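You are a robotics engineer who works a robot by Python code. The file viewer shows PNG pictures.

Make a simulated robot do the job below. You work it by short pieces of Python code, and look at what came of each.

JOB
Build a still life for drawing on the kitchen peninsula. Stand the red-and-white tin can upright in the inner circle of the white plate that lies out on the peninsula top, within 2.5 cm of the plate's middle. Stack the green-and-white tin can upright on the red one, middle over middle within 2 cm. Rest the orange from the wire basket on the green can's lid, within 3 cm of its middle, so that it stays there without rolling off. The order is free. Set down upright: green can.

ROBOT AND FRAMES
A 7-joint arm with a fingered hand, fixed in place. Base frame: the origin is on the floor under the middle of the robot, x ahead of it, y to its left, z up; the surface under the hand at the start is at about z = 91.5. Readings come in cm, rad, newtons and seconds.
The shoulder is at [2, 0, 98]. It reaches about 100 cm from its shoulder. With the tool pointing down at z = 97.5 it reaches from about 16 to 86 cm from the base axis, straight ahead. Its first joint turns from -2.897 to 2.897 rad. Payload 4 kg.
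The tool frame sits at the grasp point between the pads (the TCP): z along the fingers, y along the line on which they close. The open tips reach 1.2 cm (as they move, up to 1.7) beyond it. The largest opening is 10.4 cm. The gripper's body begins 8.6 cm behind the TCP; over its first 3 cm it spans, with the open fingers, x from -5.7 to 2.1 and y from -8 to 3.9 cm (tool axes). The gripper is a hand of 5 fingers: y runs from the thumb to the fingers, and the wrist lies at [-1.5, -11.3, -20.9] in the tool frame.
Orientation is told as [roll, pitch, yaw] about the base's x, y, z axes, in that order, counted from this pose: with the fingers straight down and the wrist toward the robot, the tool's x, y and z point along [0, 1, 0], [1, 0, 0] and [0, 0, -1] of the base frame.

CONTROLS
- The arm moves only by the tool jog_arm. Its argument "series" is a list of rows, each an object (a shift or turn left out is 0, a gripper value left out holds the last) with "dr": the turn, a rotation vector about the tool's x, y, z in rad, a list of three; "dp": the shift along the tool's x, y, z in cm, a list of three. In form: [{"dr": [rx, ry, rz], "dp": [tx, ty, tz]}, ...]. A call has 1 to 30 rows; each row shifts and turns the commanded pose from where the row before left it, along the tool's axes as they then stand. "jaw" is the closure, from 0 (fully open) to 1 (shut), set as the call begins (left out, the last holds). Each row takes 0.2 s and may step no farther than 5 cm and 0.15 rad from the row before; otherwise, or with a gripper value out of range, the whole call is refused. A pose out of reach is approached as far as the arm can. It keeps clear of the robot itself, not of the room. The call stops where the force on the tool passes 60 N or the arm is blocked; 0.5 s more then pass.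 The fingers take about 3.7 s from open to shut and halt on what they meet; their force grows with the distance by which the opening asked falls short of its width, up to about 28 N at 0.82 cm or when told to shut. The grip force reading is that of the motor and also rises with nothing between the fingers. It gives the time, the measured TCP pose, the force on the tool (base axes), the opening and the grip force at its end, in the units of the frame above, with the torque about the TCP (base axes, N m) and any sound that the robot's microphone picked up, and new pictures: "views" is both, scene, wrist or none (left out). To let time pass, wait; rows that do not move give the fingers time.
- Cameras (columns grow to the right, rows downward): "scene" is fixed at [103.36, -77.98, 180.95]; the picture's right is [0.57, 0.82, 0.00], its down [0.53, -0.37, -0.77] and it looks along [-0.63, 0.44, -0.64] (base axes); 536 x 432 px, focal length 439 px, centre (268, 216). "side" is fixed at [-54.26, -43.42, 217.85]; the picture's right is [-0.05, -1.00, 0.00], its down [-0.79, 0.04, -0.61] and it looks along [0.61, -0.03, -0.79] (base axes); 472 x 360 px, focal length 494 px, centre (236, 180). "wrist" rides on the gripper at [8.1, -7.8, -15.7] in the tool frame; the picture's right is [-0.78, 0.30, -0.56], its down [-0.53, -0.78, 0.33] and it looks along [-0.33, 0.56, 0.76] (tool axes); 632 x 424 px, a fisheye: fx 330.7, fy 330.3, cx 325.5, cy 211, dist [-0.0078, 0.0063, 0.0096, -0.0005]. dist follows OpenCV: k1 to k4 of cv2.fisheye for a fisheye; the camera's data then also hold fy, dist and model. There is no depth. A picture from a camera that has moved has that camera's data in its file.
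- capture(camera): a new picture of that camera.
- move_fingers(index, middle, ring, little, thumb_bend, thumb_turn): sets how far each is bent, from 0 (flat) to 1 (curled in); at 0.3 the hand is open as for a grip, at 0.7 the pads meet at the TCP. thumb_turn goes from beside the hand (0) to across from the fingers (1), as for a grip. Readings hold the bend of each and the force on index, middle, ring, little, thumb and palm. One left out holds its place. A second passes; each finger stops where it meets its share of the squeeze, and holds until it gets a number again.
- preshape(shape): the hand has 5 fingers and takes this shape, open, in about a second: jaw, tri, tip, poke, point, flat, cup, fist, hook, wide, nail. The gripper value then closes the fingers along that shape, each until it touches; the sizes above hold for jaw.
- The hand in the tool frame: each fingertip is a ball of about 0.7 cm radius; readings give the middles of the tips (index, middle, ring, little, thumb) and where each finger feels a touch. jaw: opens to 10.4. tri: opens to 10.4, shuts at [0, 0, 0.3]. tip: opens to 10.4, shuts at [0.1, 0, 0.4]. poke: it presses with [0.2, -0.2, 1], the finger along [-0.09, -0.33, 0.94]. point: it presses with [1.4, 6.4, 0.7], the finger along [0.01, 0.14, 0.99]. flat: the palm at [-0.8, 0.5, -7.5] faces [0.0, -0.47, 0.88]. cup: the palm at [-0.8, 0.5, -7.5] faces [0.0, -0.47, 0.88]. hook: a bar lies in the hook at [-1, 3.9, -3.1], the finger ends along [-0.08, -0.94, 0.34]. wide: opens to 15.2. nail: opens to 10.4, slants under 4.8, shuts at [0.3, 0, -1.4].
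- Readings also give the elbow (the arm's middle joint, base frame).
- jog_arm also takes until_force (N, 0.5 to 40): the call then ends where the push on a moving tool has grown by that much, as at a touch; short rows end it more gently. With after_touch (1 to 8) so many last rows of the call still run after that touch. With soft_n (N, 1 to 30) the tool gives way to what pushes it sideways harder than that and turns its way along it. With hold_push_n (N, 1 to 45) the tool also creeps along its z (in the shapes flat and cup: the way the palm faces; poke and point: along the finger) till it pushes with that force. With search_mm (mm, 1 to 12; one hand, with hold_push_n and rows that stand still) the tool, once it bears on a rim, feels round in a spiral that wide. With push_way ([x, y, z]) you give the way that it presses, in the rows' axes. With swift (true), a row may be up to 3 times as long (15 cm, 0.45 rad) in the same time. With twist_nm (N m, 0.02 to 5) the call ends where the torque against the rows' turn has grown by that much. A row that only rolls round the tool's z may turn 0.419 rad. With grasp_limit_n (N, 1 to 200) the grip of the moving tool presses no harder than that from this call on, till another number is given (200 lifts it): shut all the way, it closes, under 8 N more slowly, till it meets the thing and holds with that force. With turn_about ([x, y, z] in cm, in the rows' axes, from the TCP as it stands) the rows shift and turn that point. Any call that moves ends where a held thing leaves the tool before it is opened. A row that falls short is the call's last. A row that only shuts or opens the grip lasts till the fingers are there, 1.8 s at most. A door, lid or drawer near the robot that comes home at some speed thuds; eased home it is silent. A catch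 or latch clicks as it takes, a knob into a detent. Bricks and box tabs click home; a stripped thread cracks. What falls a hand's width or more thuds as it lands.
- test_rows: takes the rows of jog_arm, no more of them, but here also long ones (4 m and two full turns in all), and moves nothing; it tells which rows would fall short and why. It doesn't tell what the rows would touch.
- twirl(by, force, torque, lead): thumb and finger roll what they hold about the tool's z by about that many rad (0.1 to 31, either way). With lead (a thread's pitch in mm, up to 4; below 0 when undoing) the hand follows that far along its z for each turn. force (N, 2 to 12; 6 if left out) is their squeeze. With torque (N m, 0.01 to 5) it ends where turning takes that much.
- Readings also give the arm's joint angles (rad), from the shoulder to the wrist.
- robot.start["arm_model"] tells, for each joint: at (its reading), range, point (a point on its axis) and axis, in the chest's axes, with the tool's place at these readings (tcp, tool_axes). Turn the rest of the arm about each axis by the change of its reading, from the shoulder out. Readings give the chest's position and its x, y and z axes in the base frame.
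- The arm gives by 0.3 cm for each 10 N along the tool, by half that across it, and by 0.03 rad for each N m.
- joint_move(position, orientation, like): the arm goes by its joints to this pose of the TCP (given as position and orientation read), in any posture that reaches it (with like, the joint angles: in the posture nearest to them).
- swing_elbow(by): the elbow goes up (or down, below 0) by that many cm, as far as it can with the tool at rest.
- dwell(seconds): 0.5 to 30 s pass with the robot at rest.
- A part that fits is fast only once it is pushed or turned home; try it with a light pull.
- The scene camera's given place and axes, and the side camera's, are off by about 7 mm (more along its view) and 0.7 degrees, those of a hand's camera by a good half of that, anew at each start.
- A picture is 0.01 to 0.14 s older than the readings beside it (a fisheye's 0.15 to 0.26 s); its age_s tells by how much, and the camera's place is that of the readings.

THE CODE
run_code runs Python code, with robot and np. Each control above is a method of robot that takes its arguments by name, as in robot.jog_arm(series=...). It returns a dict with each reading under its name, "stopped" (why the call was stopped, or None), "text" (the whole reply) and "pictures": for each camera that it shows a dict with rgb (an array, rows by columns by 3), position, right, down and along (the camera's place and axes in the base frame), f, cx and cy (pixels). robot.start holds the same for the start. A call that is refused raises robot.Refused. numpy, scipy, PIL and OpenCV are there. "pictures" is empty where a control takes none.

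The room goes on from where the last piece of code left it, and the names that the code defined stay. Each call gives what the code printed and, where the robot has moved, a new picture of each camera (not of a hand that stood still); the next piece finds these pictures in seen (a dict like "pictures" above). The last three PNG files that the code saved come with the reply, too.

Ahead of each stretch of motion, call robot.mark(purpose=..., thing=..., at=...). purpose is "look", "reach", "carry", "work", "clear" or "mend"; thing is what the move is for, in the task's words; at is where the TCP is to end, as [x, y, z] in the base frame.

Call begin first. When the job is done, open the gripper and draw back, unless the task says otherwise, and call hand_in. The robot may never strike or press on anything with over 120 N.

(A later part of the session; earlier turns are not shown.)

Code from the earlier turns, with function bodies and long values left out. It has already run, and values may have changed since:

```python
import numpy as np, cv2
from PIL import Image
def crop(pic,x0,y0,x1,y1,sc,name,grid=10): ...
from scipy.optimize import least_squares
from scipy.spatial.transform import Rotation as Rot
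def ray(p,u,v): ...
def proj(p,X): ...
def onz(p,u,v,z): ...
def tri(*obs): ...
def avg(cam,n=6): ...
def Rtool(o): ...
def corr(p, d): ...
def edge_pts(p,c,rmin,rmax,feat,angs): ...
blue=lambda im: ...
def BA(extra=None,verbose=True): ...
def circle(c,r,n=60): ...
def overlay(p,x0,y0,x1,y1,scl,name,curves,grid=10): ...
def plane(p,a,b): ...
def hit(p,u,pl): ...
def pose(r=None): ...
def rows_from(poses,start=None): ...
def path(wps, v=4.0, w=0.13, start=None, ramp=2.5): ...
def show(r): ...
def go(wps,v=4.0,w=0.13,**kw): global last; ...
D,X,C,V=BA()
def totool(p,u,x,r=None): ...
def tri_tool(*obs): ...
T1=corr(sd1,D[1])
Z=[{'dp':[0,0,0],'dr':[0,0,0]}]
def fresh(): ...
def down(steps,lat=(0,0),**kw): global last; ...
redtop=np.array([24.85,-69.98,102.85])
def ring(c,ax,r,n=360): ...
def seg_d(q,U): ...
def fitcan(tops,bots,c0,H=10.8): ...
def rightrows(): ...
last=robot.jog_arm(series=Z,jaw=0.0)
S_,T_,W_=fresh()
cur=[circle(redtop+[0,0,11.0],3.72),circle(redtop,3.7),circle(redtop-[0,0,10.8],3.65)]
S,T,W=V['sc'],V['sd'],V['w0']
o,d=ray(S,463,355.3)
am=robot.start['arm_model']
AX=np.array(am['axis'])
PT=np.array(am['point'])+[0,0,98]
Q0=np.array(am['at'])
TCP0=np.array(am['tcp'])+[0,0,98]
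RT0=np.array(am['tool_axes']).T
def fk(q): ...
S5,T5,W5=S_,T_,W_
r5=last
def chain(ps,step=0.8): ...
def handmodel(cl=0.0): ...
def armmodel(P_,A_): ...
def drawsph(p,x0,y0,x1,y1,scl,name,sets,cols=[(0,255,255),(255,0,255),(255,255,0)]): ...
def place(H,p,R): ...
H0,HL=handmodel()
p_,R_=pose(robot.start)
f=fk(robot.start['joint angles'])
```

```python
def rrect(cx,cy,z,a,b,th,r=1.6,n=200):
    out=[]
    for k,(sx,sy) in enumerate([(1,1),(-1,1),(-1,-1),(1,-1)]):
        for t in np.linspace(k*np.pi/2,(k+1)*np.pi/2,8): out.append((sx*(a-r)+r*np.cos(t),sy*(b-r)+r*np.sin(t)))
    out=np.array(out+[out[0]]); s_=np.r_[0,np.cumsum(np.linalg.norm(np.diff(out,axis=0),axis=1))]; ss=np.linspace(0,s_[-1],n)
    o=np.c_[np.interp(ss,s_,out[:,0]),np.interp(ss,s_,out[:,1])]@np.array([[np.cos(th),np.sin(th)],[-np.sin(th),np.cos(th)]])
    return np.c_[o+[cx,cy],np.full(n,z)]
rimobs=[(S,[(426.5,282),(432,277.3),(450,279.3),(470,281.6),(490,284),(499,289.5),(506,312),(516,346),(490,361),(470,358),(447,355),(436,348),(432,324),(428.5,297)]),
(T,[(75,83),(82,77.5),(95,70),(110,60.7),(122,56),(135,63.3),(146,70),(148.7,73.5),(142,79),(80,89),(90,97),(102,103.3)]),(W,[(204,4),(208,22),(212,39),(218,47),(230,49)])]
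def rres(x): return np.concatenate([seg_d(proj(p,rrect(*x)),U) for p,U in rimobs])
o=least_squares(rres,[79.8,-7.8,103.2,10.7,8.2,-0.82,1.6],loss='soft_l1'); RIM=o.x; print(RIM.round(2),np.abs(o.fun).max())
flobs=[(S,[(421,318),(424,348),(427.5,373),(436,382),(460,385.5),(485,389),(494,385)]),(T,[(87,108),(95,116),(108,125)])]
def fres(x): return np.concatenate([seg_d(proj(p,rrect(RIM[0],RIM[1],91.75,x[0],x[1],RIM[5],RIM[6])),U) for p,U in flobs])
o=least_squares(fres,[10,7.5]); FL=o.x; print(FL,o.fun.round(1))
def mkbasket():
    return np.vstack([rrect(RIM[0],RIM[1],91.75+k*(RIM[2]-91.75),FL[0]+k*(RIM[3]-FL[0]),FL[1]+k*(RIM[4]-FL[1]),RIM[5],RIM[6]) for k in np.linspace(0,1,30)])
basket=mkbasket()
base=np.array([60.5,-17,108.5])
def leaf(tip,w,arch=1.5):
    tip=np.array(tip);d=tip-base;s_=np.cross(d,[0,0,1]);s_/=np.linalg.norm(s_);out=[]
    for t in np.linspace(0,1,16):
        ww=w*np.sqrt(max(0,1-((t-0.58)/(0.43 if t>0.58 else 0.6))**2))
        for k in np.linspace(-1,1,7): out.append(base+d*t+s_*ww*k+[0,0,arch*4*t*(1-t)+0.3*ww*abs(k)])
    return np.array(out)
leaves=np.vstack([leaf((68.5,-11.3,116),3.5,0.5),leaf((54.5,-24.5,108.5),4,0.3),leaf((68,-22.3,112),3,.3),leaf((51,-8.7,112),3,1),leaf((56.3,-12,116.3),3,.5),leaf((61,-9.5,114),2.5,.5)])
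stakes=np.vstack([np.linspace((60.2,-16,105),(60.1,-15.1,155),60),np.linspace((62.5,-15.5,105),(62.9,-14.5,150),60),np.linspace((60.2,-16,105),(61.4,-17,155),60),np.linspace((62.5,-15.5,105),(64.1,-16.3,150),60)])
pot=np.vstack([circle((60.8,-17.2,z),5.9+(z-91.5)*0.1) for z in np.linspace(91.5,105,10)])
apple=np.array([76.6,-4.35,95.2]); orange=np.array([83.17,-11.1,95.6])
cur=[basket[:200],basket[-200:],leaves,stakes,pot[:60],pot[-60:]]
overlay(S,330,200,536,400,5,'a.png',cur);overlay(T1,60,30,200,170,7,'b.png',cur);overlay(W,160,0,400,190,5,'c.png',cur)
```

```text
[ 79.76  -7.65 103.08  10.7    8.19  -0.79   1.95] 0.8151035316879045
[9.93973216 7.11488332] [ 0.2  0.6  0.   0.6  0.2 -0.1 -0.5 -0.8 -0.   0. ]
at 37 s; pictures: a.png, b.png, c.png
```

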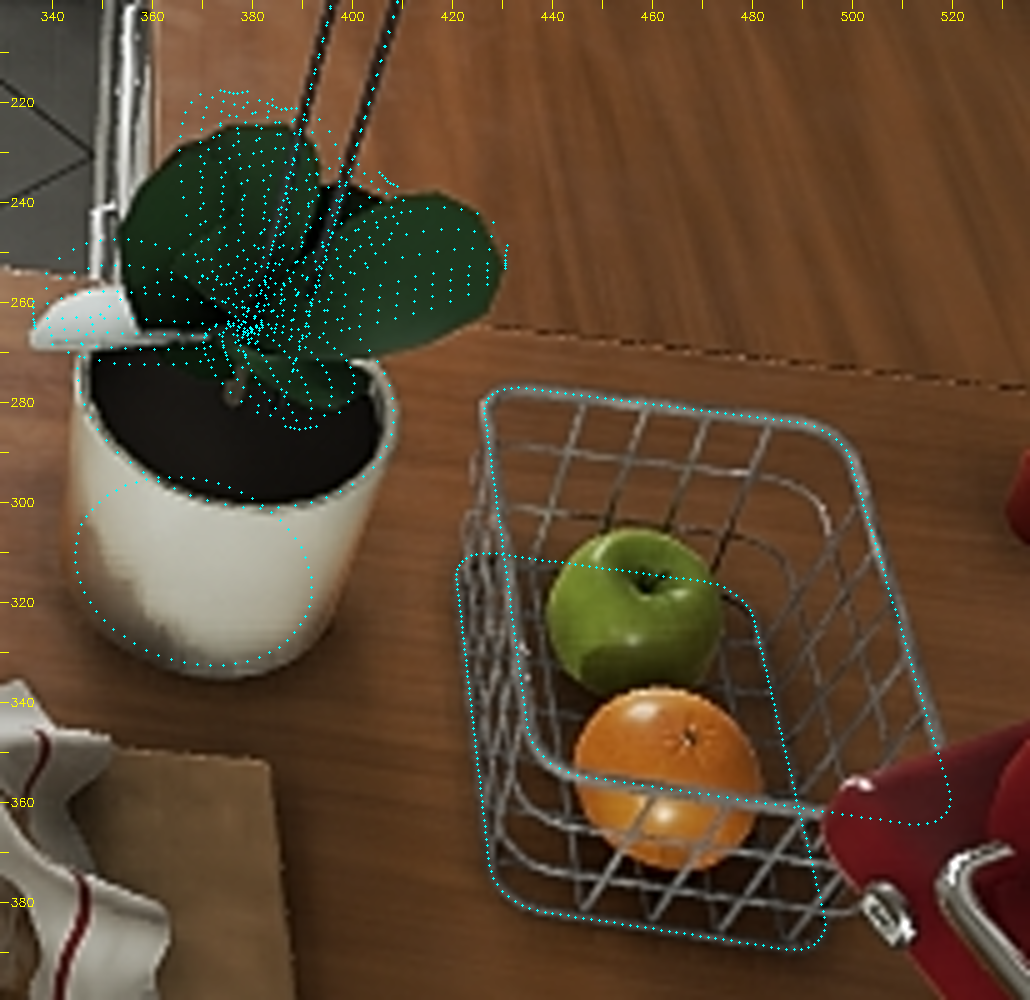

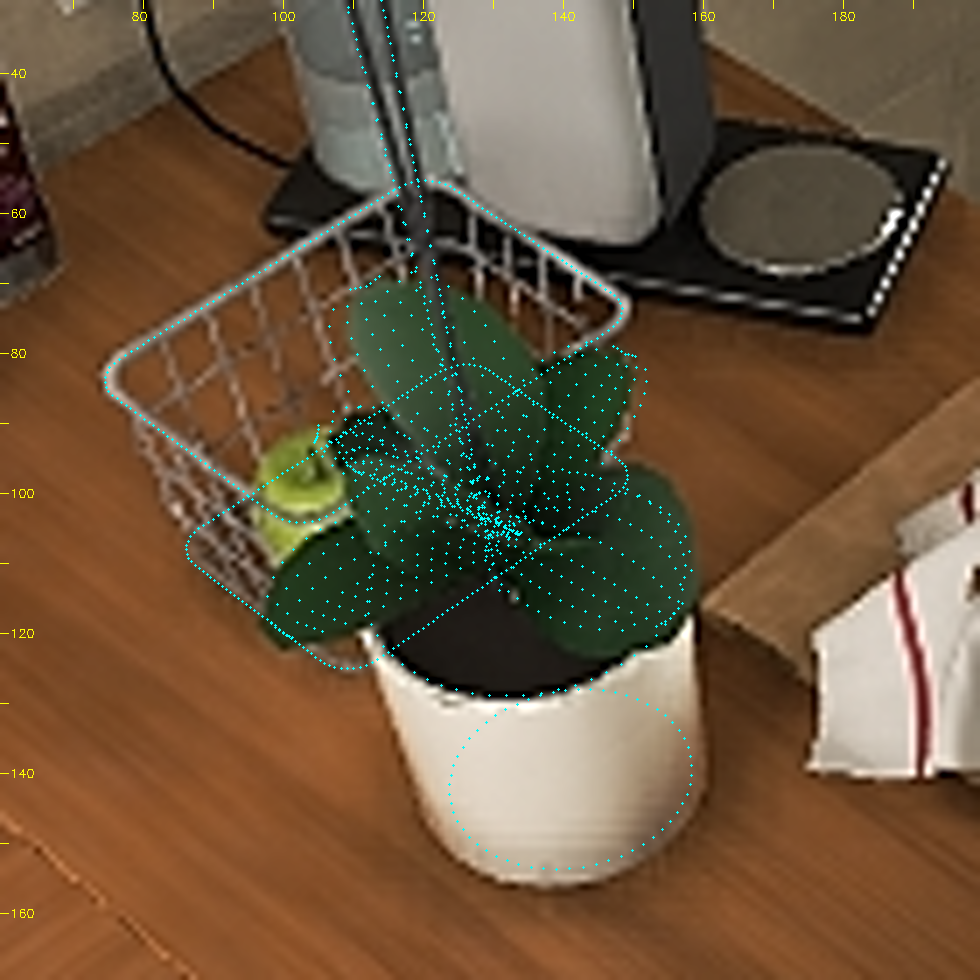

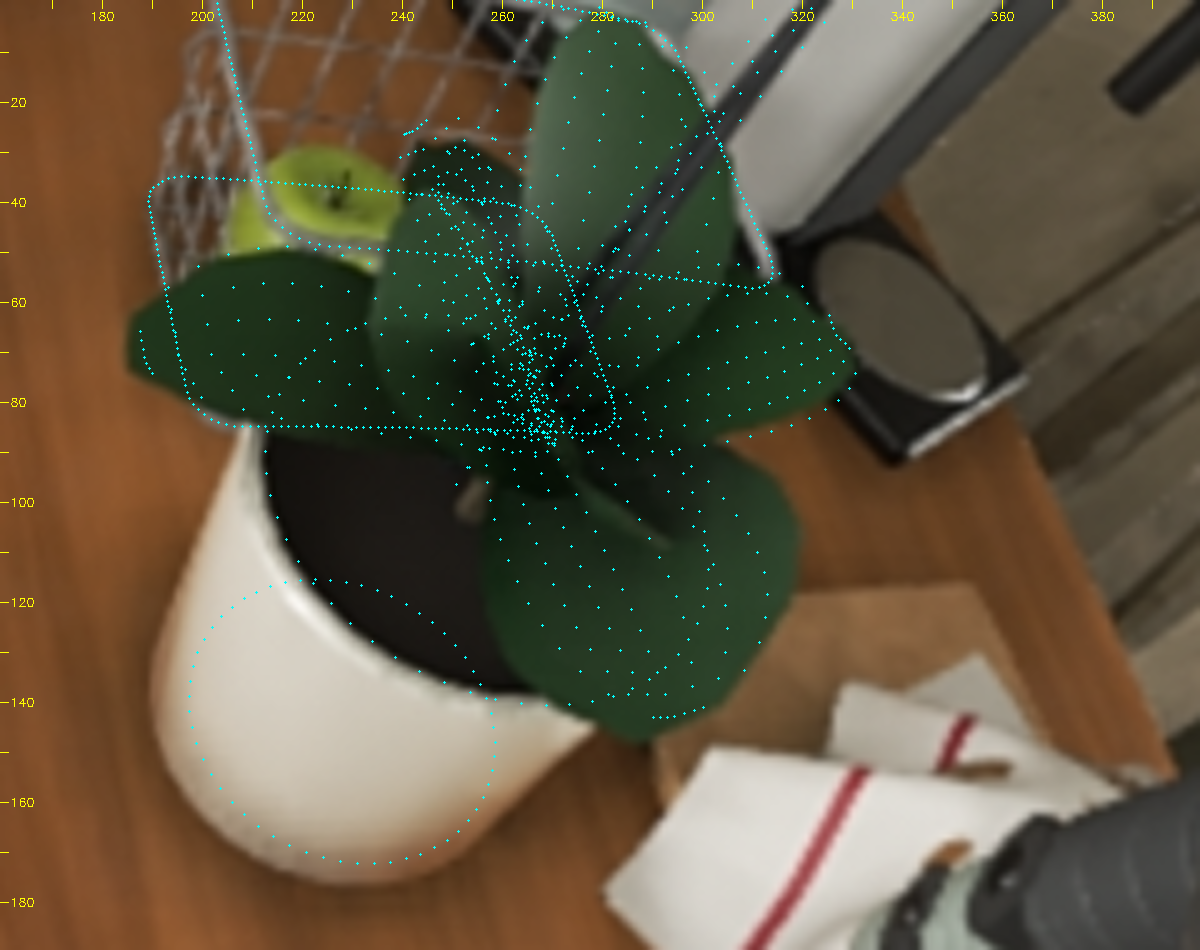

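```python
from scipy.spatial import cKDTree
SH=np.array([2,0,98.]); WT=np.array([-1.5,-11.34,-20.92])
L1=np.linalg.norm(PT[3]-PT[1]);L2=np.linalg.norm(PT[5]-PT[3]);print(L1,L2)
cm=np.vstack([np.linspace((92,-33,z),(103,2,z),40) for z in np.arange(92,135,1.)])
def mktrees():
    global TR
    TR={'basket':(cKDTree(basket),0.25),'plant':(cKDTree(np.vstack([leaves,pot])),0.1),'stakes':(cKDTree(stakes),0.3),'coffee':(cKDTree(cm),0)}
mktrees()
def armgeo(p,R,sw):
    w=p+R@WT; d=w-SH; L=np.linalg.norm(d); u=d/L; h=np.sqrt(max(0,L1**2-(L/2)**2))
    lf=np.cross([0,0,1],u);lf/=np.linalg.norm(lf);up=np.cross(u,lf)
    e=SH+d/2+h*(np.cos(sw)*up+np.sin(sw)*lf)
    a6=np.cross(w-e,R@[0,.6018,.7986]);a6/=np.linalg.norm(a6)
    return np.vstack([np.linspace(np.r_[SH,5],np.r_[e,5],8),[np.r_[e,6.5]],np.linspace(np.r_[e,4.4],np.r_[w,4.2],20),[np.r_[w+k*a6,4.5] for k in(-1.5,0,1.5)]]),L,w
def clear(p,R,H=H0,sws=(-0.6,0,0.6),det=False):
    Hh=place(H,p,R); out={}
    A=[armgeo(p,R,s_) for s_ in sws]; L=A[0][1]; Aa=np.vstack([a[0] for a in A])
    for n,(t,r) in TR.items():
        dh=t.query(Hh[:,:3])[0]-Hh[:,3]-r; out['h_'+n]=dh.min()
        if det: out['h_'+n+'_part']=HL[min(dh.argmin(),len(HL)-1)]
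        if n!='coffee': out['a_'+n]=(t.query(Aa[:,:3])[0]-Aa[:,3]-r).min()
    dh=np.linalg.norm(Hh[:,:3]-apple,axis=1)-Hh[:,3]-3.95; out['apple']=dh.min()
    if det: out['apple_part']=HL[min(dh.argmin(),len(HL)-1)]
    out['floor']=(Hh[:,2]-Hh[:,3]).min()-92; out['L']=L
    if det: out['w']=A[0][2].round(1).tolist(); out['orange']=(np.linalg.norm(Hh[:,:3]-orange,axis=1)-Hh[:,3]-3.85).min()
    return out
def fmt(o): return {k:(round(float(v),1) if isinstance(v,(float,np.floating)) else str(v)) for k,v in o.items()}
offo=np.array([-0.4,0.2,0.0]); H1,_=handmodel(0.4)
res=[]
for yaw in range(-70,41,5):
    for ro in range(-50,11,5):
        for pi in range(-30,31,5):
            R=Rtool(np.radians([ro,pi,yaw])); p=orange-R@offo
            w=p+R@WT
            if np.linalg.norm(w-SH)>75.6 or w[1]<-7: continue
            c=clear(p,R,H1)
            sc_=min(c['h_basket'],c['apple'],c['h_plant']-1,c['a_plant']-1,c['a_basket']-0.5,c['floor'])
            res.append((sc_,ro,pi,yaw))
res.sort(reverse=True)
for s_,ro,pi,yaw in res[:15]:
    R=Rtool(np.radians([ro,pi,yaw])); print(round(s_,2),ro,pi,yaw,fmt(clear(orange-R@offo,R,H1,det=True)))
```

```text
37.998290751032464 38.00290646779533
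-0.33 5 -25 -70 {'h_basket': -0.3, 'h_basket_part': 'index', 'a_basket': 1.6, 'h_plant': 9.9, 'h_plant_part': 'little', 'a_plant': 4.1, 'h_stakes': 14.8, 'h_stakes_part': 'palm', 'a_stakes': 13.4, 'h_coffee': 10.4, 'h_coffee_part': 'index', 'apple': 0.1, 'apple_part': 'thumb', 'floor': 0.3, 'L': 73.0, 'w': '[73.9, 6.0, 109.5]', 'orange': 0.8}
-0.34 0 -25 -70 {'h_basket': -0.3, 'h_basket_part': 'index', 'a_basket': 1.4, 'h_plant': 10.5, 'h_plant_part': 'little', 'a_plant': 5.9, 'h_stakes': 15.4, 'h_stakes_part': 'little', 'a_stakes': 14.6, 'h_coffee': 10.3, 'h_coffee_part': 'index', 'apple': 0.3, 'apple_part': 'thumb', 'floor': 0.2, 'L': 74.8, 'w': '[75.5, 6.7, 109.7]', 'orange': 0.8}
-0.38 5 -25 -65 {'h_basket': -0.4, 'h_basket_part': 'index', 'a_basket': 1.8, 'h_plant': 9.7, 'h_plant_part': 'palm', 'a_plant': 2.9, 'h_stakes': 14.5, 'h_stakes_part': 'palm', 'a_stakes': 12.4, 'h_coffee': 10.2, 'h_coffee_part': 'index', 'apple': -0.3, 'apple_part': 'thumb', 'floor': 0.3, 'L': 71.5, 'w': '[72.4, 5.1, 109.5]', 'orange': 0.8}
-0.4 -40 5 5 {'h_basket': -0.4, 'h_basket_part': 'ring', 'a_basket': 4.6, 'h_plant': 8.9, 'h_plant_part': 'flange', 'a_plant': 0.7, 'h_stakes': 14.0, 'h_stakes_part': 'flange', 'a_stakes': 9.2, 'h_coffee': 8.2, 'h_coffee_part': 'ring', 'apple': 0.7, 'apple_part': 'thumb', 'floor': 1.5, 'L': 71.7, 'w': '[72.1, 0.6, 113.3]', 'orange': 0.8}
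-0.41 0 -25 -65 {'h_basket': -0.4, 'h_basket_part': 'index', 'a_basket': 1.6, 'h_plant': 10.4, 'h_plant_part': 'palm', 'a_plant': 4.1, 'h_stakes': 15.2, 'h_stakes_part': 'palm', 'a_stakes': 13.4, 'h_coffee': 10.1, 'h_coffee_part': 'index', 'apple': -0.1, 'apple_part': 'thumb', 'floor': 0.2, 'L': 73.2, 'w': '[74.0, 5.9, 109.7]', 'orange': 0.8}
-0.41 -40 -5 0 {'h_basket': -0.4, 'h_basket_part': 'ring', 'a_basket': 3.0, 'h_plant': 9.3, 'h_plant_part': 'flange', 'a_plant': 0.7, 'h_stakes': 13.6, 'h_stakes_part': 'flange', 'a_stakes': 9.7, 'h_coffee': 8.6, 'h_coffee_part': 'ring', 'apple': -0.1, 'apple_part': 'thumb', 'floor': 1.9, 'L': 69.5, 'w': '[70.2, 1.5, 111.3]', 'orange': 0.8}
-0.43 -45 0 5 {'h_basket': -0.4, 'h_basket_part': 'cam', 'a_basket': 3.0, 'h_plant': 9.7, 'h_plant_part': 'flange', 'a_plant': 0.9, 'h_stakes': 14.0, 'h_stakes_part': 'flange', 'a_stakes': 10.0, 'h_coffee': 8.5, 'h_coffee_part': 'ring', 'apple': -0.0, 'apple_part': 'thumb', 'floor': 1.9, 'L': 69.7, 'w': '[70.5, 1.9, 111.2]', 'orange': 0.8}
-0.44 -5 -25 -65 {'h_basket': -0.4, 'h_basket_part': 'index', 'a_basket': 1.4, 'h_plant': 11.1, 'h_plant_part': 'little', 'a_plant': 6.1, 'h_stakes': 16.0, 'h_stakes_part': 'palm', 'a_stakes': 14.7, 'h_coffee': 10.0, 'h_coffee_part': 'index', 'apple': 0.1, 'apple_part': 'thumb', 'floor': 0.2, 'L': 74.9, 'w': '[75.7, 6.7, 109.7]', 'orange': 0.8}
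-0.44 -45 5 10 {'h_basket': -0.4, 'h_basket_part': 'index', 'a_basket': 3.6, 'h_plant': 9.1, 'h_plant_part': 'flange', 'a_plant': 0.6, 'h_stakes': 13.6, 'h_stakes_part': 'flange', 'a_stakes': 9.3, 'h_coffee': 8.5, 'h_coffee_part': 'ring', 'apple': 0.4, 'apple_part': 'thumb', 'floor': 1.5, 'L': 70.2, 'w': '[70.8, 0.9, 112.1]', 'orange': 0.8}
-0.45 -40 10 10 {'h_basket': -0.5, 'h_basket_part': 'index', 'a_basket': 5.4, 'h_plant': 8.7, 'h_plant_part': 'flange', 'a_plant': 0.5, 'h_stakes': 14.0, 'h_stakes_part': 'flange', 'a_stakes': 8.7, 'h_coffee': 8.2, 'h_coffee_part': 'ring', 'apple': 1.2, 'apple_part': 'thumb', 'floor': 1.1, 'L': 72.5, 'w': '[72.7, -0.2, 114.1]', 'orange': 0.8}
-0.46 -5 -25 -60 {'h_basket': -0.5, 'h_basket_part': 'index', 'a_basket': 1.6, 'h_plant': 10.9, 'h_plant_part': 'palm', 'a_plant': 4.2, 'h_stakes': 15.7, 'h_stakes_part': 'palm', 'a_stakes': 13.5, 'h_coffee': 9.8, 'h_coffee_part': 'index', 'apple': -0.3, 'apple_part': 'thumb', 'floor': 0.2, 'L': 73.3, 'w': '[74.1, 6.0, 109.7]', 'orange': 0.8}
-0.47 10 -20 -70 {'h_basket': -0.5, 'h_basket_part': 'index', 'a_basket': 2.5, 'h_plant': 9.2, 'h_plant_part': 'palm', 'a_plant': 2.5, 'h_stakes': 14.0, 'h_stakes_part': 'palm', 'a_stakes': 11.8, 'h_coffee': 10.4, 'h_coffee_part': 'index', 'apple': 0.0, 'apple_part': 'thumb', 'floor': 0.8, 'L': 71.9, 'w': '[72.6, 4.0, 110.8]', 'orange': 0.8}
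-0.49 -50 15 20 {'h_basket': -0.5, 'h_basket_part': 'middle', 'a_basket': 3.9, 'h_plant': 9.2, 'h_plant_part': 'flange', 'a_plant': 0.5, 'h_stakes': 13.7, 'h_stakes_part': 'flange', 'a_stakes': 9.2, 'h_coffee': 8.8, 'h_coffee_part': 'ring', 'apple': 0.6, 'apple_part': 'thumb', 'floor': 0.5, 'L': 70.4, 'w': '[70.9, 0.7, 112.4]', 'orange': 0.8}
-0.49 5 -20 -70 {'h_basket': -0.5, 'h_basket_part': 'index', 'a_basket': 2.6, 'h_plant': 9.9, 'h_plant_part': 'palm', 'a_plant': 3.6, 'h_stakes': 14.8, 'h_stakes_part': 'palm', 'a_stakes': 12.7, 'h_coffee': 10.3, 'h_coffee_part': 'index', 'apple': 0.2, 'apple_part': 'thumb', 'floor': 0.7, 'L': 73.6, 'w': '[74.3, 4.8, 111.1]', 'orange': 0.8}
-0.49 0 -25 -60 {'h_basket': -0.4, 'h_basket_part': 'index', 'a_basket': 1.9, 'h_plant': 10.1, 'h_plant_part': 'palm', 'a_plant': 3.0, 'h_stakes': 14.9, 'h_stakes_part': 'palm', 'a_stakes': 12.4, 'h_coffee': 9.9, 'h_coffee_part': 'index', 'apple': -0.5, 'apple_part': 'thumb', 'floor': 0.2, 'L': 71.7, 'w': '[72.6, 5.1, 109.7]', 'orange': 0.8}
at 37 s; pictures: none, as the robot has not moved
```

```python
print('DIP pin',tri_tool((W5,342,183),(S5,63,243)),'PIP pin',tri_tool((W5,361,175),(S5,62.5,231.5)))
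crop(S5,30,195,120,260,12,'a.png',grid=5)
crop(W5,320,140,450,250,9,'b.png',grid=5)
crop(S,250,125,305,190,14,'c.png',grid=5)
p_,R_=pose(r5)
print(R_.T@(S5['position']-p_)); p_,R_=pose(robot.start); print(R_.T@(S5['position']-p_))
```

```text
DIP pin (array([ 1.26,  5.27, -1.13]), [0.09, 0.09]) PIP pin (array([ 1.48,  4.44, -3.51]), [0.06, 0.06])
[ 84.44320864  36.17657732 -44.94768137]
[-51.99693988  70.32579739 -56.79153606]
at 37 s; pictures: a.png, b.png, c.png
```

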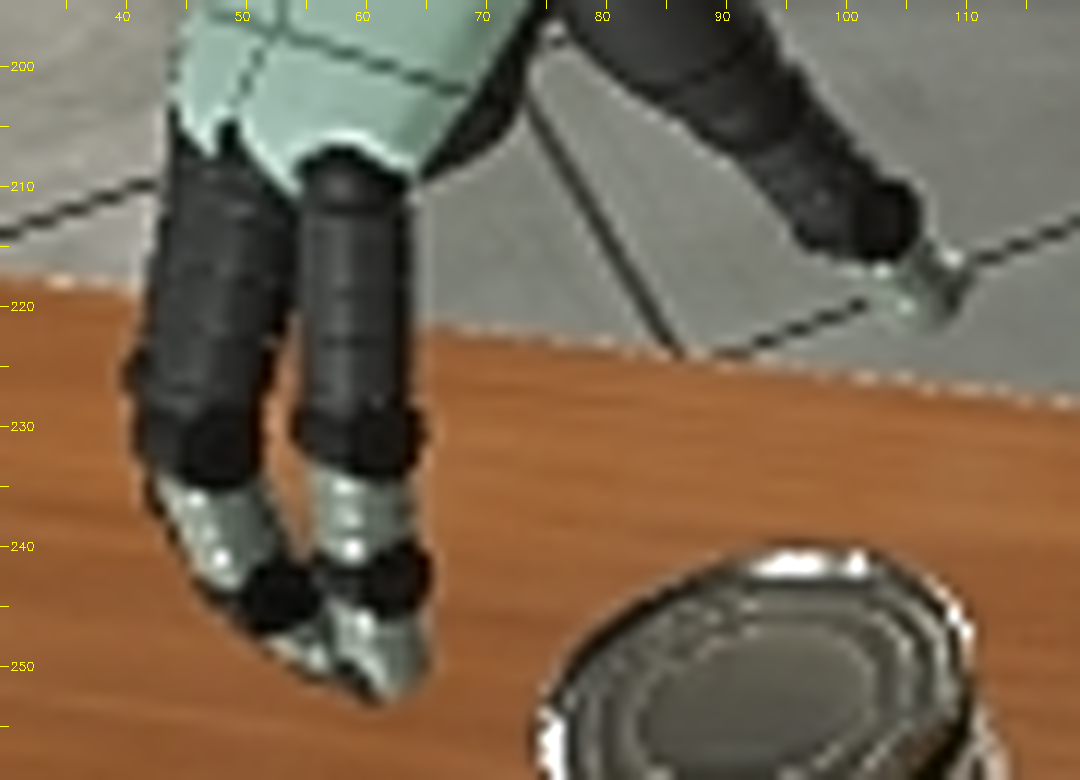

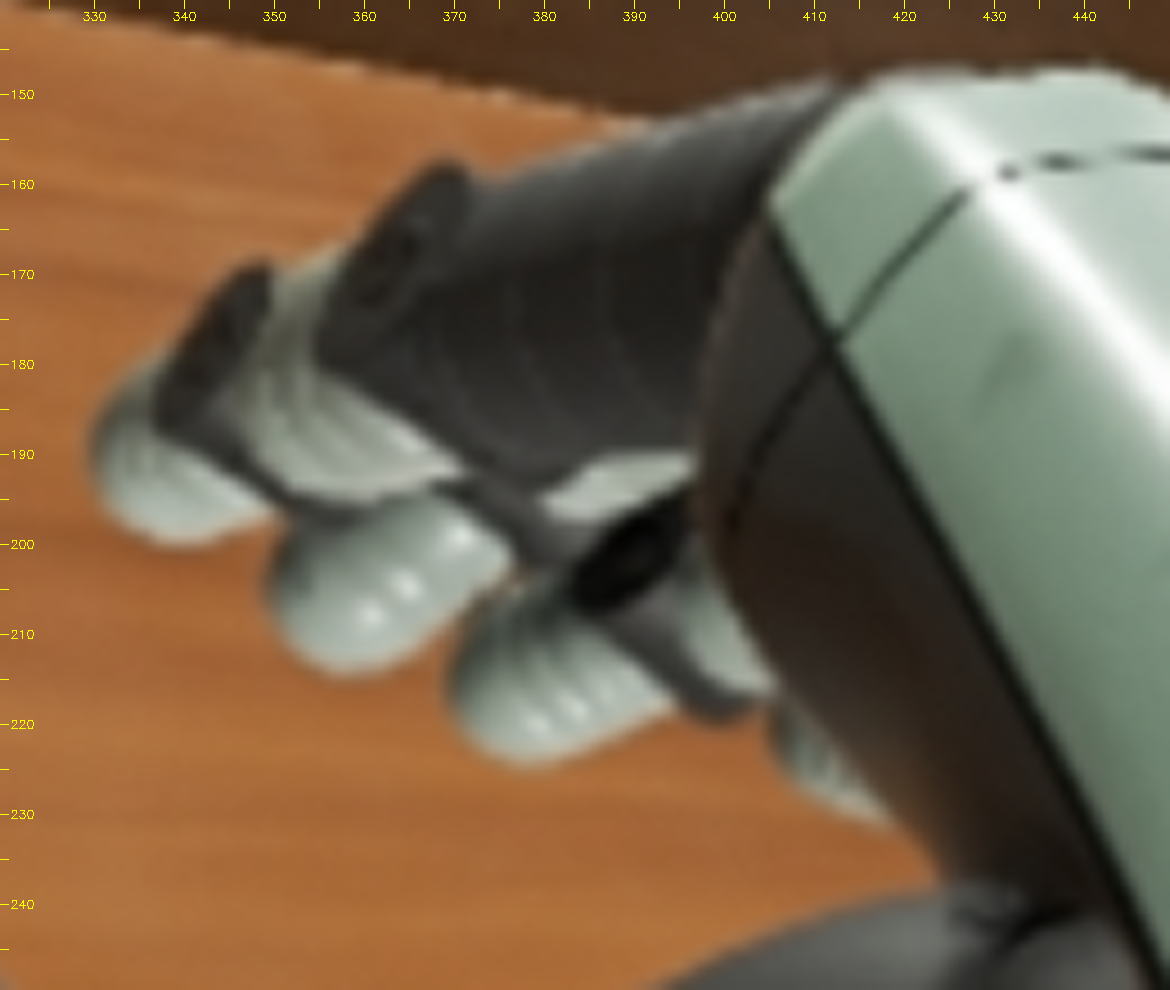

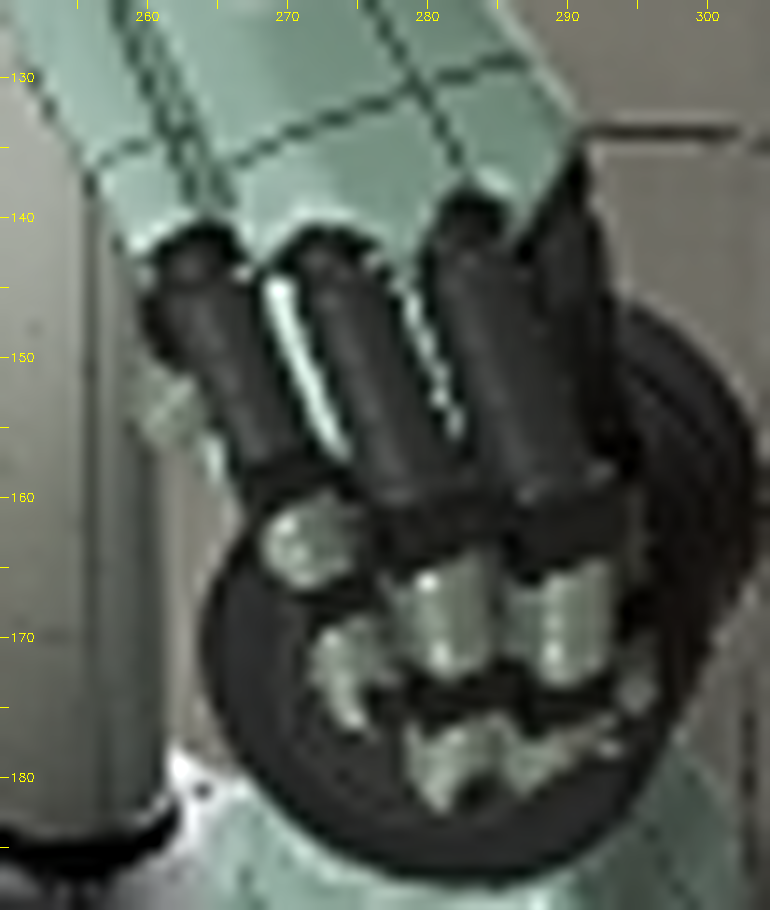

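```python
st=robot.start
print('index',[totool(S5,u,0.7,r5) for u in [(61.3,249.5),(60.5,242.5),(59.5,231),(59,211)]])
print('middle',[totool(S5,u,-1.1,r5) for u in [(56,247.5),(51.3,243.3),(46.5,231.5),(49,208)]],[totool(S5,u,-1.1,st) for u in [(288,178),(289,174),(289.5,162),(283,142)]])
print('ring',[totool(S5,u,x,st) for u,x in [((282,179),-2.85),((281.5,173.5),-2.9),((280,161.5),-2.95),((273,143.5),-3)]])
print('little',[totool(S5,u,x,st) for u,x in [((275.5,173),-4.3),((274.5,167),-4.35),((270.5,159),-4.5),((264,144.5),-4.7)]])
def handmodel(cl=0.0):
    ci,cm_,cr,cL,ct=np.ones(5)*cl
    H=[];L=[]
    def add(n,l): H.extend(l);L.extend([n]*len(l))
    def fin(ps): 
        ps=np.array(ps); return list(np.vstack([np.linspace(ps[i],ps[i+1],k) for i,k in enumerate((7,5,4,4)[:len(ps)-1])]))
    add('index',fin([(0.9,2.8,-7.2,1.1),(0.75,4.8-.3*ci,-3.6,.95),(0.7,5.5-.7*ci,-1.2,.8),(.65,5.85-ci,.35,.7)]))
    add('middle',fin([(-1.1,3.6,-7.3,1.1),(-1.1,6.4-.3*cm_,-3.7,.95),(-1.1,6.5-.7*cm_,-1.2,.8),(-1.15,5.9-cm_,.4,.7)]))
    add('ring',fin([(-3.0,3.1,-7.2,1.1),(-2.95,5.6-.3*cr,-3.8,.95),(-2.9,6.0-.7*cr,-1.5,.8),(-2.83,5.9-cr,0,.7)]))
    add('little',fin([(-4.7,2.5,-7.0,1.05),(-4.5,4.6-.3*cL,-4.5,.9),(-4.35,5.5-.7*cL,-3.1+.25*cL,.75),(-4.3,5.65-cL,-1.9+.35*min(cL,2),.65)]))
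    add('thumb',fin([(0.3,-2.4,-9.6,1.7),(0.3,-3.05+.1*ct,-8.0,1.6),(0.2,-4.2+.3*ct,-5,1.15),(0.1,-5.5+.5*ct,-1.8,.95),(0,-5.9+ct,.22,.75)]))
    for x0_,x1_ in ((0,0.8),(-1.5,-1.7),(-3,-4.2)):
        add('palm',chain([(x0_,-3.6,-11.0,1.9),((x0_+x1_*2)/3,0,-9.4,1.7),(x1_,2.5,-7.9,1.4)],1.2))
    a=np.array([0,.6018,.7986]);w=WT;b=np.array([0,.7986,-.6018])
    for s_,r_ in ((11,3.0),(9,3.3),(7,3.8),(5,4.0)):
        add('flange',[np.r_[w+a*s_+(r_-1)*(np.cos(t)*b+np.sin(t)*np.array([1,0,0])),1] for t in np.arange(12)*np.pi/6])
    cam=np.array([8.1,-7.8,-15.7]);al=np.array([-.33,.56,.76])
    add('cam',[np.r_[cam-1.4*al,2.0]]+chain([np.r_[cam-1.4*al,.6],(1.5,-7,-15,.6)]))
    return np.array(H),np.array(L)
H0,HL=handmodel(0)
from scipy.optimize import minimize
def score(x,H,show_=False):
    R=Rtool(np.radians(x[:3])); p=orange-R@np.array([-0.5,x[3],x[4]])
    c=clear(p,R,H,det=True)
    m=np.array([c['h_basket'],c['apple'],c['h_plant']-1,c['a_plant']-0.7,c['a_basket']-1,c['floor'],(75.3-c['L']),c['orange']+0.1])
    if show_: print(x.round(1),fmt(c))
    return np.log(np.exp(-8*m).sum())/8+ (max(0,abs(x[4])-0.25))*2
for cl in (0.4,0.7,[0.5,0.6,1.2,2.0,0.6]):
    H,_=handmodel(np.array(cl)); print('cl',cl)
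    for x0 in ([0,-25,-70,0,0],[-40,5,5,0,0],[-25,-5,-20,0,0],[-50,15,25,0,0],[20,-25,-95,0,0]):
        o=minimize(score,x0,args=(H,),method='Nelder-Mead',options=dict(initial_simplex=np.array(x0)+np.vstack([np.zeros(5),np.diag([5,5,5,.2,.2])]),maxfev=350)); score(o.x,H,True)
```

```text
index [array([0.7 , 6.02, 0.12]), array([ 0.7 ,  5.52, -1.32]), array([ 0.7 ,  4.66, -3.62]), array([ 0.7 ,  2.98, -7.42])]
middle [array([-1.1 ,  6.13,  0.04]), array([-1.1 ,  6.57, -1.34]), array([-1.1 ,  6.32, -4.13]), array([-1.1 ,  3.79, -8.23])] [array([-1.1 ,  5.9 ,  0.25]), array([-1.1 ,  6.21, -1.02]), array([-1.1 ,  6.23, -4.21]), array([-1.1 ,  3.71, -8.02])]
ring [array([-2.85,  5.96, -0.22]), array([-2.9 ,  5.79, -1.63]), array([-2.95,  5.22, -4.49]), array([-3.  ,  2.62, -7.77])]
little [array([-4.3 ,  5.44, -2.12]), array([-4.35,  5.11, -3.54]), array([-4.5 ,  3.81, -4.97]), array([-4.7 ,  1.63, -7.62])]
cl 0.4
[ 21.3 -18.8 -92.2   0.4   0.2] {'h_basket': 0.5, 'h_basket_part': 'flange', 'a_basket': 1.9, 'h_plant': 8.7, 'h_plant_part': 'palm', 'a_plant': 5.5, 'h_stakes': 13.6, 'h_stakes_part': 'palm', 'a_stakes': 14.4, 'h_coffee': 12.0, 'h_coffee_part': 'index', 'apple': 1.5, 'apple_part': 'thumb', 'floor': 1.2, 'L': 74.5, 'w': '[75.2, 6.5, 110.2]', 'orange': 0.5}
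[-44.7   8.    8.4   0.7   0.2] {'h_basket': 0.3, 'h_basket_part': 'ring', 'a_basket': 4.4, 'h_plant': 9.5, 'h_plant_part': 'flange', 'a_plant': 1.1, 'h_stakes': 14.5, 'h_stakes_part': 'flange', 'a_stakes': 9.9, 'h_coffee': 9.1, 'h_coffee_part': 'ring', 'apple': 0.5, 'apple_part': 'thumb', 'floor': 1.4, 'L': 71.1, 'w': '[71.5, 1.5, 112.9]', 'orange': 0.3}
[-55.   19.3  13.3   0.9  -0. ] {'h_basket': -0.1, 'h_basket_part': 'cam', 'a_basket': 3.5, 'h_plant': 9.6, 'h_plant_part': 'thumb', 'a_plant': 2.1, 'h_stakes': 15.7, 'h_stakes_part': 'thumb', 'a_stakes': 11.2, 'h_coffee': 9.3, 'h_coffee_part': 'little', 'apple': 0.3, 'apple_part': 'thumb', 'floor': 0.3, 'L': 71.6, 'w': '[72.2, 3.3, 111.7]', 'orange': -0.0}
[-44.8   8.3   8.5   0.7   0.2] {'h_basket': 0.3, 'h_basket_part': 'palm', 'a_basket': 4.4, 'h_plant': 9.5, 'h_plant_part': 'flange', 'a_plant': 1.1, 'h_stakes': 14.5, 'h_stakes_part': 'flange', 'a_stakes': 9.9, 'h_coffee': 9.1, 'h_coffee_part': 'ring', 'apple': 0.5, 'apple_part': 'thumb', 'floor': 1.3, 'L': 71.2, 'w': '[71.6, 1.5, 112.9]', 'orange': 0.3}
[ 21.3 -18.7 -92.2   0.4   0.2] {'h_basket': 0.5, 'h_basket_part': 'index', 'a_basket': 1.9, 'h_plant': 8.7, 'h_plant_part': 'palm', 'a_plant': 5.5, 'h_stakes': 13.6, 'h_stakes_part': 'palm', 'a_stakes': 14.4, 'h_coffee': 12.0, 'h_coffee_part': 'index', 'apple': 1.5, 'apple_part': 'thumb', 'floor': 1.2, 'L': 74.5, 'w': '[75.2, 6.5, 110.2]', 'orange': 0.5}
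cl 0.7
[ 21.  -19.5 -91.7   0.1   0.2] {'h_basket': 0.6, 'h_basket_part': 'index', 'a_basket': 1.8, 'h_plant': 8.6, 'h_plant_part': 'palm', 'a_plant': 5.4, 'h_stakes': 13.5, 'h_stakes_part': 'palm', 'a_stakes': 14.3, 'h_coffee': 12.0, 'h_coffee_part': 'index', 'apple': 1.6, 'apple_part': 'thumb', 'floor': 1.3, 'L': 74.4, 'w': '[75.2, 6.4, 110.1]', 'orange': 0.5}
[-44.    5.7   7.1   0.5   0.2] {'h_basket': 0.3, 'h_basket_part': 'palm', 'a_basket': 4.1, 'h_plant': 9.5, 'h_plant_part': 'flange', 'a_plant': 1.0, 'h_stakes': 14.4, 'h_stakes_part': 'flange', 'a_stakes': 9.8, 'h_coffee': 9.2, 'h_coffee_part': 'ring', 'apple': 0.4, 'apple_part': 'thumb', 'floor': 1.6, 'L': 70.9, 'w': '[71.3, 1.5, 112.6]', 'orange': 0.2}
[-44.    5.7   7.1   0.5   0.2] {'h_basket': 0.3, 'h_basket_part': 'palm', 'a_basket': 4.1, 'h_plant': 9.5, 'h_plant_part': 'flange', 'a_plant': 1.0, 'h_stakes': 14.4, 'h_stakes_part': 'flange', 'a_stakes': 9.8, 'h_coffee': 9.2, 'h_coffee_part': 'ring', 'apple': 0.4, 'apple_part': 'thumb', 'floor': 1.6, 'L': 70.9, 'w': '[71.3, 1.5, 112.6]', 'orange': 0.2}
[-43.8   6.5   7.4   0.5   0.2] {'h_basket': 0.3, 'h_basket_part': 'palm', 'a_basket': 4.3, 'h_plant': 9.5, 'h_plant_part': 'flange', 'a_plant': 1.1, 'h_stakes': 14.4, 'h_stakes_part': 'flange', 'a_stakes': 9.8, 'h_coffee': 9.2, 'h_coffee_part': 'ring', 'apple': 0.5, 'apple_part': 'thumb', 'floor': 1.5, 'L': 71.1, 'w': '[71.5, 1.4, 112.8]', 'orange': 0.2}
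[ 21.  -19.5 -91.7   0.2   0.2] {'h_basket': 0.6, 'h_basket_part': 'index', 'a_basket': 1.8, 'h_plant': 8.6, 'h_plant_part': 'palm', 'a_plant': 5.4, 'h_stakes': 13.5, 'h_stakes_part': 'palm', 'a_stakes': 14.3, 'h_coffee': 12.0, 'h_coffee_part': 'index', 'apple': 1.5, 'apple_part': 'thumb', 'floor': 1.3, 'L': 74.4, 'w': '[75.2, 6.4, 110.1]', 'orange': 0.5}
cl [0.5, 0.6, 1.2, 2.0, 0.6]
[ 27.  -15.1 -98.3   0.1   0.2] {'h_basket': 0.7, 'h_basket_part': 'little', 'a_basket': 2.0, 'h_plant': 8.1, 'h_plant_part': 'palm', 'a_plant': 5.0, 'h_stakes': 13.0, 'h_stakes_part': 'palm', 'a_stakes': 14.0, 'h_coffee': 12.4, 'h_coffee_part': 'index', 'apple': 1.9, 'apple_part': 'thumb', 'floor': 1.7, 'L': 74.4, 'w': '[75.1, 6.1, 110.4]', 'orange': 0.6}
[-39.1   5.2   2.3   0.5   0.2] {'h_basket': 0.3, 'h_basket_part': 'ring', 'a_basket': 5.0, 'h_plant': 9.3, 'h_plant_part': 'flange', 'a_plant': 1.2, 'h_stakes': 14.6, 'h_stakes_part': 'flange', 'a_stakes': 9.6, 'h_coffee': 9.0, 'h_coffee_part': 'middle', 'apple': 0.5, 'apple_part': 'thumb', 'floor': 1.7, 'L': 72.2, 'w': '[72.4, 1.1, 113.6]', 'orange': 0.3}
[-44.2   7.5   5.7   0.4  -0.2] {'h_basket': 0.2, 'h_basket_part': 'palm', 'a_basket': 3.9, 'h_plant': 10.0, 'h_plant_part': 'flange', 'a_plant': 1.2, 'h_stakes': 14.9, 'h_stakes_part': 'flange', 'a_stakes': 9.9, 'h_coffee': 9.0, 'h_coffee_part': 'middle', 'apple': 0.5, 'apple_part': 'thumb', 'floor': 1.0, 'L': 71.7, 'w': '[72.2, 1.6, 112.5]', 'orange': 0.3}
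[-38.9   5.7   2.8   0.5   0.2] {'h_basket': 0.4, 'h_basket_part': 'ring', 'a_basket': 5.1, 'h_plant': 9.2, 'h_plant_part': 'flange', 'a_plant': 1.1, 'h_stakes': 14.6, 'h_stakes_part': 'flange', 'a_stakes': 9.5, 'h_coffee': 9.0, 'h_coffee_part': 'middle', 'apple': 0.6, 'apple_part': 'thumb', 'floor': 1.6, 'L': 72.2, 'w': '[72.5, 0.9, 113.8]', 'orange': 0.3}
[ 25.9 -11.9 -97.2   0.2   0.2] {'h_basket': 0.6, 'h_basket_part': 'index', 'a_basket': 2.8, 'h_plant': 8.1, 'h_plant_part': 'palm', 'a_plant': 4.4, 'h_stakes': 13.0, 'h_stakes_part': 'palm', 'a_stakes': 13.3, 'h_coffee': 12.4, 'h_coffee_part': 'index', 'apple': 2.0, 'apple_part': 'thumb', 'floor': 2.0, 'L': 74.4, 'w': '[75.0, 5.2, 111.4]', 'orange': 0.5}
at 37 s; pictures: none, as the robot has not moved
```

```python
def appr(x,h):
    R=Rtool(np.radians(x[:3])); p=orange-R@np.array([OX,x[3],x[4]])
    k=h/10
    return p+[x[5]*k+x[7]*k*k,x[6]*k+x[8]*k*k,h],Rot.from_rotvec(np.radians(x[9:12])*k).as_matrix()@R
HS=[0,1.5,3,4.5,6,7.5,9,11]
def margins(x,H):
    M=[]
    for h in HS:
        p,R=appr(x,h); Hh=place(H,p,R); A=[armgeo(p,R,s_) for s_ in(-0.6,0.3)]; Aa=np.vstack([a[0][9:] for a in A])
        db=TR['basket'][0].query(Hh[:,:3])[0]-Hh[:,3]-0.25; do=np.linalg.norm(Hh[:,:3]-orange,axis=1)-Hh[:,3]-RO
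        M+=[db[HL==n].min()-(0.5 if n in('flange','cam') else 0) for n in('index','middle','ring','little','thumb','palm','flange','cam')]
        M+=[do[HL==n].min()+0.1 for n in('index','middle','ring','little','thumb')]
        M+=[(np.linalg.norm(Hh[:,:3]-apple,axis=1)-Hh[:,3]-3.95).min(),(Hh[:,2]-Hh[:,3]).min()-92,75.5-A[0][1],
            (TR['plant'][0].query(Aa[:,:3])[0]-Aa[:,3]).min()-1.5,(TR['basket'][0].query(Aa[:,:3])[0]-Aa[:,3]).min()-1.2]
    return np.array(M)
def optim(x0,H):
    sc_=np.array([10,10,10,1,1,3,3,3,3,10,10,10.])
    def r(y):
        x=y*sc_; return np.r_[np.exp(-3*margins(x,H)),x[7:9]*0.02,x[9:12]*0.004,x[4]*0.5]
    o=least_squares(r,np.array(x0)/sc_,diff_step=None,jac='2-point',max_nfev=60); x=o.x*sc_
    print(x.round(2),'min',margins(x,H).min().round(2),'cost',o.cost); return x
OX=-0.6;RO=3.85
sols={}
for nm,cl in (('jaw.4',0.4),('jaw0.6',0.6),('shaped',[0.4,0.5,1.0,1.8,0.5])):
    H,_=handmodel(np.array(cl)); print(nm)
    for x0 in ([22,-17,-93,.3,.1,-3,1,0,0,0,0,0],[32,-5,-115,.3,.1,-3,1,0,0,0,0,0]):
        x=optim(x0,H); sols[nm]=x
    for h in (0,3,6,9,12): print('  ',h,appr(x,h)[0].round(1),fmt(clear(*appr(x,h),H,det=True)))
```

```text
jaw.4
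[ 21.07 -16.35 -92.22   0.42   0.43  -0.92   3.2   -1.53  -1.66  -9.21
  -5.45   6.25] min 0.53 cost 0.10380385568894242
[ 2.094e+01 -1.635e+01 -9.202e+01  4.300e-01  4.300e-01 -1.440e+00
  2.630e+00  1.020e+00  5.000e-02 -1.019e+01 -1.990e+00  6.130e+00] min 0.52 cost 0.10309238035926574
   0 [ 83.6 -10.5  96.1] {'h_basket': 0.5, 'h_basket_part': 'index', 'a_basket': 2.6, 'h_plant': 8.6, 'h_plant_part': 'palm', 'a_plant': 5.3, 'h_stakes': 13.5, 'h_stakes_part': 'palm', 'a_stakes': 14.1, 'h_coffee': 12.0, 'h_coffee_part': 'index', 'apple': 1.7, 'apple_part': 'thumb', 'floor': 1.6, 'L': 74.7, 'w': '[75.3, 6.0, 111.1]', 'orange': 0.5}
   3 [83.3 -9.7 99.1] {'h_basket': 1.2, 'h_basket_part': 'little', 'a_basket': 5.1, 'h_plant': 8.4, 'h_plant_part': 'palm', 'a_plant': 5.6, 'h_stakes': 13.2, 'h_stakes_part': 'palm', 'a_stakes': 14.9, 'h_coffee': 12.4, 'h_coffee_part': 'index', 'apple': 2.2, 'apple_part': 'thumb', 'floor': 4.3, 'L': 74.2, 'w': '[74.3, 7.3, 113.1]', 'orange': 1.6}
   6 [ 83.1  -8.9 102.1] {'h_basket': 1.9, 'h_basket_part': 'thumb', 'a_basket': 7.4, 'h_plant': 8.9, 'h_plant_part': 'little', 'a_plant': 6.5, 'h_stakes': 13.3, 'h_stakes_part': 'palm', 'a_stakes': 15.7, 'h_coffee': 12.7, 'h_coffee_part': 'index', 'apple': 3.2, 'apple_part': 'thumb', 'floor': 7.0, 'L': 73.9, 'w': '[73.4, 8.5, 115.1]', 'orange': 3.7}
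   9 [ 83.1  -8.1 105.1] {'h_basket': 1.7, 'h_basket_part': 'thumb', 'a_basket': 9.7, 'h_plant': 8.0, 'h_plant_part': 'palm', 'a_plant': 7.6, 'h_stakes': 13.6, 'h_stakes_part': 'palm', 'a_stakes': 16.7, 'h_coffee': 12.8, 'h_coffee_part': 'index', 'apple': 5.1, 'apple_part': 'thumb', 'floor': 9.8, 'L': 73.9, 'w': '[72.7, 9.7, 117.1]', 'orange': 5.9}
   12 [ 83.3  -7.3 108.1] {'h_basket': 2.1, 'h_basket_part': 'thumb', 'a_basket': 11.9, 'h_plant': 7.4, 'h_plant_part': 'palm', 'a_plant': 8.8, 'h_stakes': 14.2, 'h_stakes_part': 'palm', 'a_stakes': 17.6, 'h_coffee': 12.8, 'h_coffee_part': 'index', 'apple': 7.4, 'apple_part': 'thumb', 'floor': 12.5, 'L': 74.1, 'w': '[72.3, 10.8, 119.0]', 'orange': 8.3}
jaw0.6
[ 20.9  -17.05 -92.22   0.23   0.41  -1.     3.17  -0.54  -0.63  -7.65
  -5.57   6.59] min 0.54 cost 0.1014882893926808
[ 20.92 -17.03 -92.21   0.24   0.42  -1.35   2.76   1.17   0.1   -9.6
  -2.98   6.95] min 0.54 cost 0.1015287902404155
   0 [ 83.6 -10.7  96.1] {'h_basket': 0.5, 'h_basket_part': 'index', 'a_basket': 2.4, 'h_plant': 8.6, 'h_plant_part': 'palm', 'a_plant': 5.4, 'h_stakes': 13.5, 'h_stakes_part': 'palm', 'a_stakes': 14.1, 'h_coffee': 12.0, 'h_coffee_part': 'index', 'apple': 1.7, 'apple_part': 'thumb', 'floor': 1.6, 'L': 74.7, 'w': '[75.4, 6.0, 111.0]', 'orange': 0.5}
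   3 [83.3 -9.9 99.1] {'h_basket': 1.3, 'h_basket_part': 'little', 'a_basket': 4.9, 'h_plant': 8.4, 'h_plant_part': 'palm', 'a_plant': 5.6, 'h_stakes': 13.2, 'h_stakes_part': 'palm', 'a_stakes': 14.8, 'h_coffee': 12.4, 'h_coffee_part': 'index', 'apple': 2.3, 'apple_part': 'thumb', 'floor': 4.4, 'L': 74.1, 'w': '[74.2, 7.3, 113.0]', 'orange': 1.6}
   6 [ 83.2  -9.  102.1] {'h_basket': 2.0, 'h_basket_part': 'thumb', 'a_basket': 7.3, 'h_plant': 9.0, 'h_plant_part': 'little', 'a_plant': 6.4, 'h_stakes': 13.3, 'h_stakes_part': 'palm', 'a_stakes': 15.6, 'h_coffee': 12.6, 'h_coffee_part': 'index', 'apple': 3.4, 'apple_part': 'thumb', 'floor': 7.1, 'L': 73.8, 'w': '[73.3, 8.4, 115.0]', 'orange': 3.5}
   9 [ 83.3  -8.1 105.1] {'h_basket': 1.8, 'h_basket_part': 'thumb', 'a_basket': 9.6, 'h_plant': 8.1, 'h_plant_part': 'palm', 'a_plant': 7.5, 'h_stakes': 13.7, 'h_stakes_part': 'palm', 'a_stakes': 16.5, 'h_coffee': 12.7, 'h_coffee_part': 'index', 'apple': 5.3, 'apple_part': 'thumb', 'floor': 9.9, 'L': 73.7, 'w': '[72.6, 9.6, 116.9]', 'orange': 5.8}
   12 [ 83.7  -7.3 108.1] {'h_basket': 2.1, 'h_basket_part': 'thumb', 'a_basket': 11.8, 'h_plant': 7.6, 'h_plant_part': 'palm', 'a_plant': 8.6, 'h_stakes': 14.3, 'h_stakes_part': 'palm', 'a_stakes': 17.4, 'h_coffee': 12.5, 'h_coffee_part': 'index', 'apple': 7.6, 'apple_part': 'thumb', 'floor': 12.6, 'L': 73.9, 'w': '[72.1, 10.6, 118.8]', 'orange': 8.3}
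shaped
[ 25.53 -13.89 -97.46   0.18   0.36  -2.16   2.97   0.11   0.27 -10.22
  -1.     5.44] min 0.59 cost 0.06976562895801315
[ 25.52 -13.87 -97.43   0.18   0.35  -2.27   2.95   0.12   0.22 -11.59
   0.3    6.09] min 0.59 cost 0.06972464256969148
   0 [ 83.6 -10.8  96.1] {'h_basket': 0.6, 'h_basket_part': 'index', 'a_basket': 2.5, 'h_plant': 8.2, 'h_plant_part': 'palm', 'a_plant': 5.1, 'h_stakes': 13.1, 'h_stakes_part': 'palm', 'a_stakes': 13.9, 'h_coffee': 12.3, 'h_coffee_part': 'index', 'apple': 2.1, 'apple_part': 'thumb', 'floor': 1.9, 'L': 74.7, 'w': '[75.3, 5.8, 111.1]', 'orange': 0.7}
   3 [82.9 -9.9 99.1] {'h_basket': 1.3, 'h_basket_part': 'little', 'a_basket': 5.1, 'h_plant': 7.8, 'h_plant_part': 'palm', 'a_plant': 5.5, 'h_stakes': 12.6, 'h_stakes_part': 'palm', 'a_stakes': 14.8, 'h_coffee': 13.1, 'h_coffee_part': 'index', 'apple': 2.4, 'apple_part': 'thumb', 'floor': 4.6, 'L': 74.0, 'w': '[74.1, 7.3, 113.1]', 'orange': 1.6}
   6 [ 82.3  -9.  102.1] {'h_basket': 2.0, 'h_basket_part': 'little', 'a_basket': 7.6, 'h_plant': 7.9, 'h_plant_part': 'little', 'a_plant': 6.5, 'h_stakes': 12.4, 'h_stakes_part': 'palm', 'a_stakes': 15.7, 'h_coffee': 13.9, 'h_coffee_part': 'index', 'apple': 3.1, 'apple_part': 'thumb', 'floor': 7.3, 'L': 73.5, 'w': '[72.9, 8.7, 115.0]', 'orange': 3.8}
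   9 [ 81.7  -8.  105.1] {'h_basket': 2.4, 'h_basket_part': 'thumb', 'a_basket': 10.2, 'h_plant': 7.0, 'h_plant_part': 'palm', 'a_plant': 7.8, 'h_stakes': 12.3, 'h_stakes_part': 'palm', 'a_stakes': 16.8, 'h_coffee': 14.6, 'h_coffee_part': 'index', 'apple': 4.6, 'apple_part': 'thumb', 'floor': 10.0, 'L': 73.0, 'w': '[71.8, 10.2, 117.0]', 'orange': 6.1}
   12 [ 81.1  -7.  108.1] {'h_basket': 3.1, 'h_basket_part': 'thumb', 'a_basket': 12.7, 'h_plant': 5.8, 'h_plant_part': 'palm', 'a_plant': 9.2, 'h_stakes': 12.4, 'h_stakes_part': 'little', 'a_stakes': 17.8, 'h_coffee': 15.4, 'h_coffee_part': 'index', 'apple': 6.7, 'apple_part': 'thumb', 'floor': 12.7, 'L': 72.6, 'w': '[70.6, 11.6, 118.9]', 'orange': 8.7}
at 37 s; pictures: none, as the robot has not moved
```

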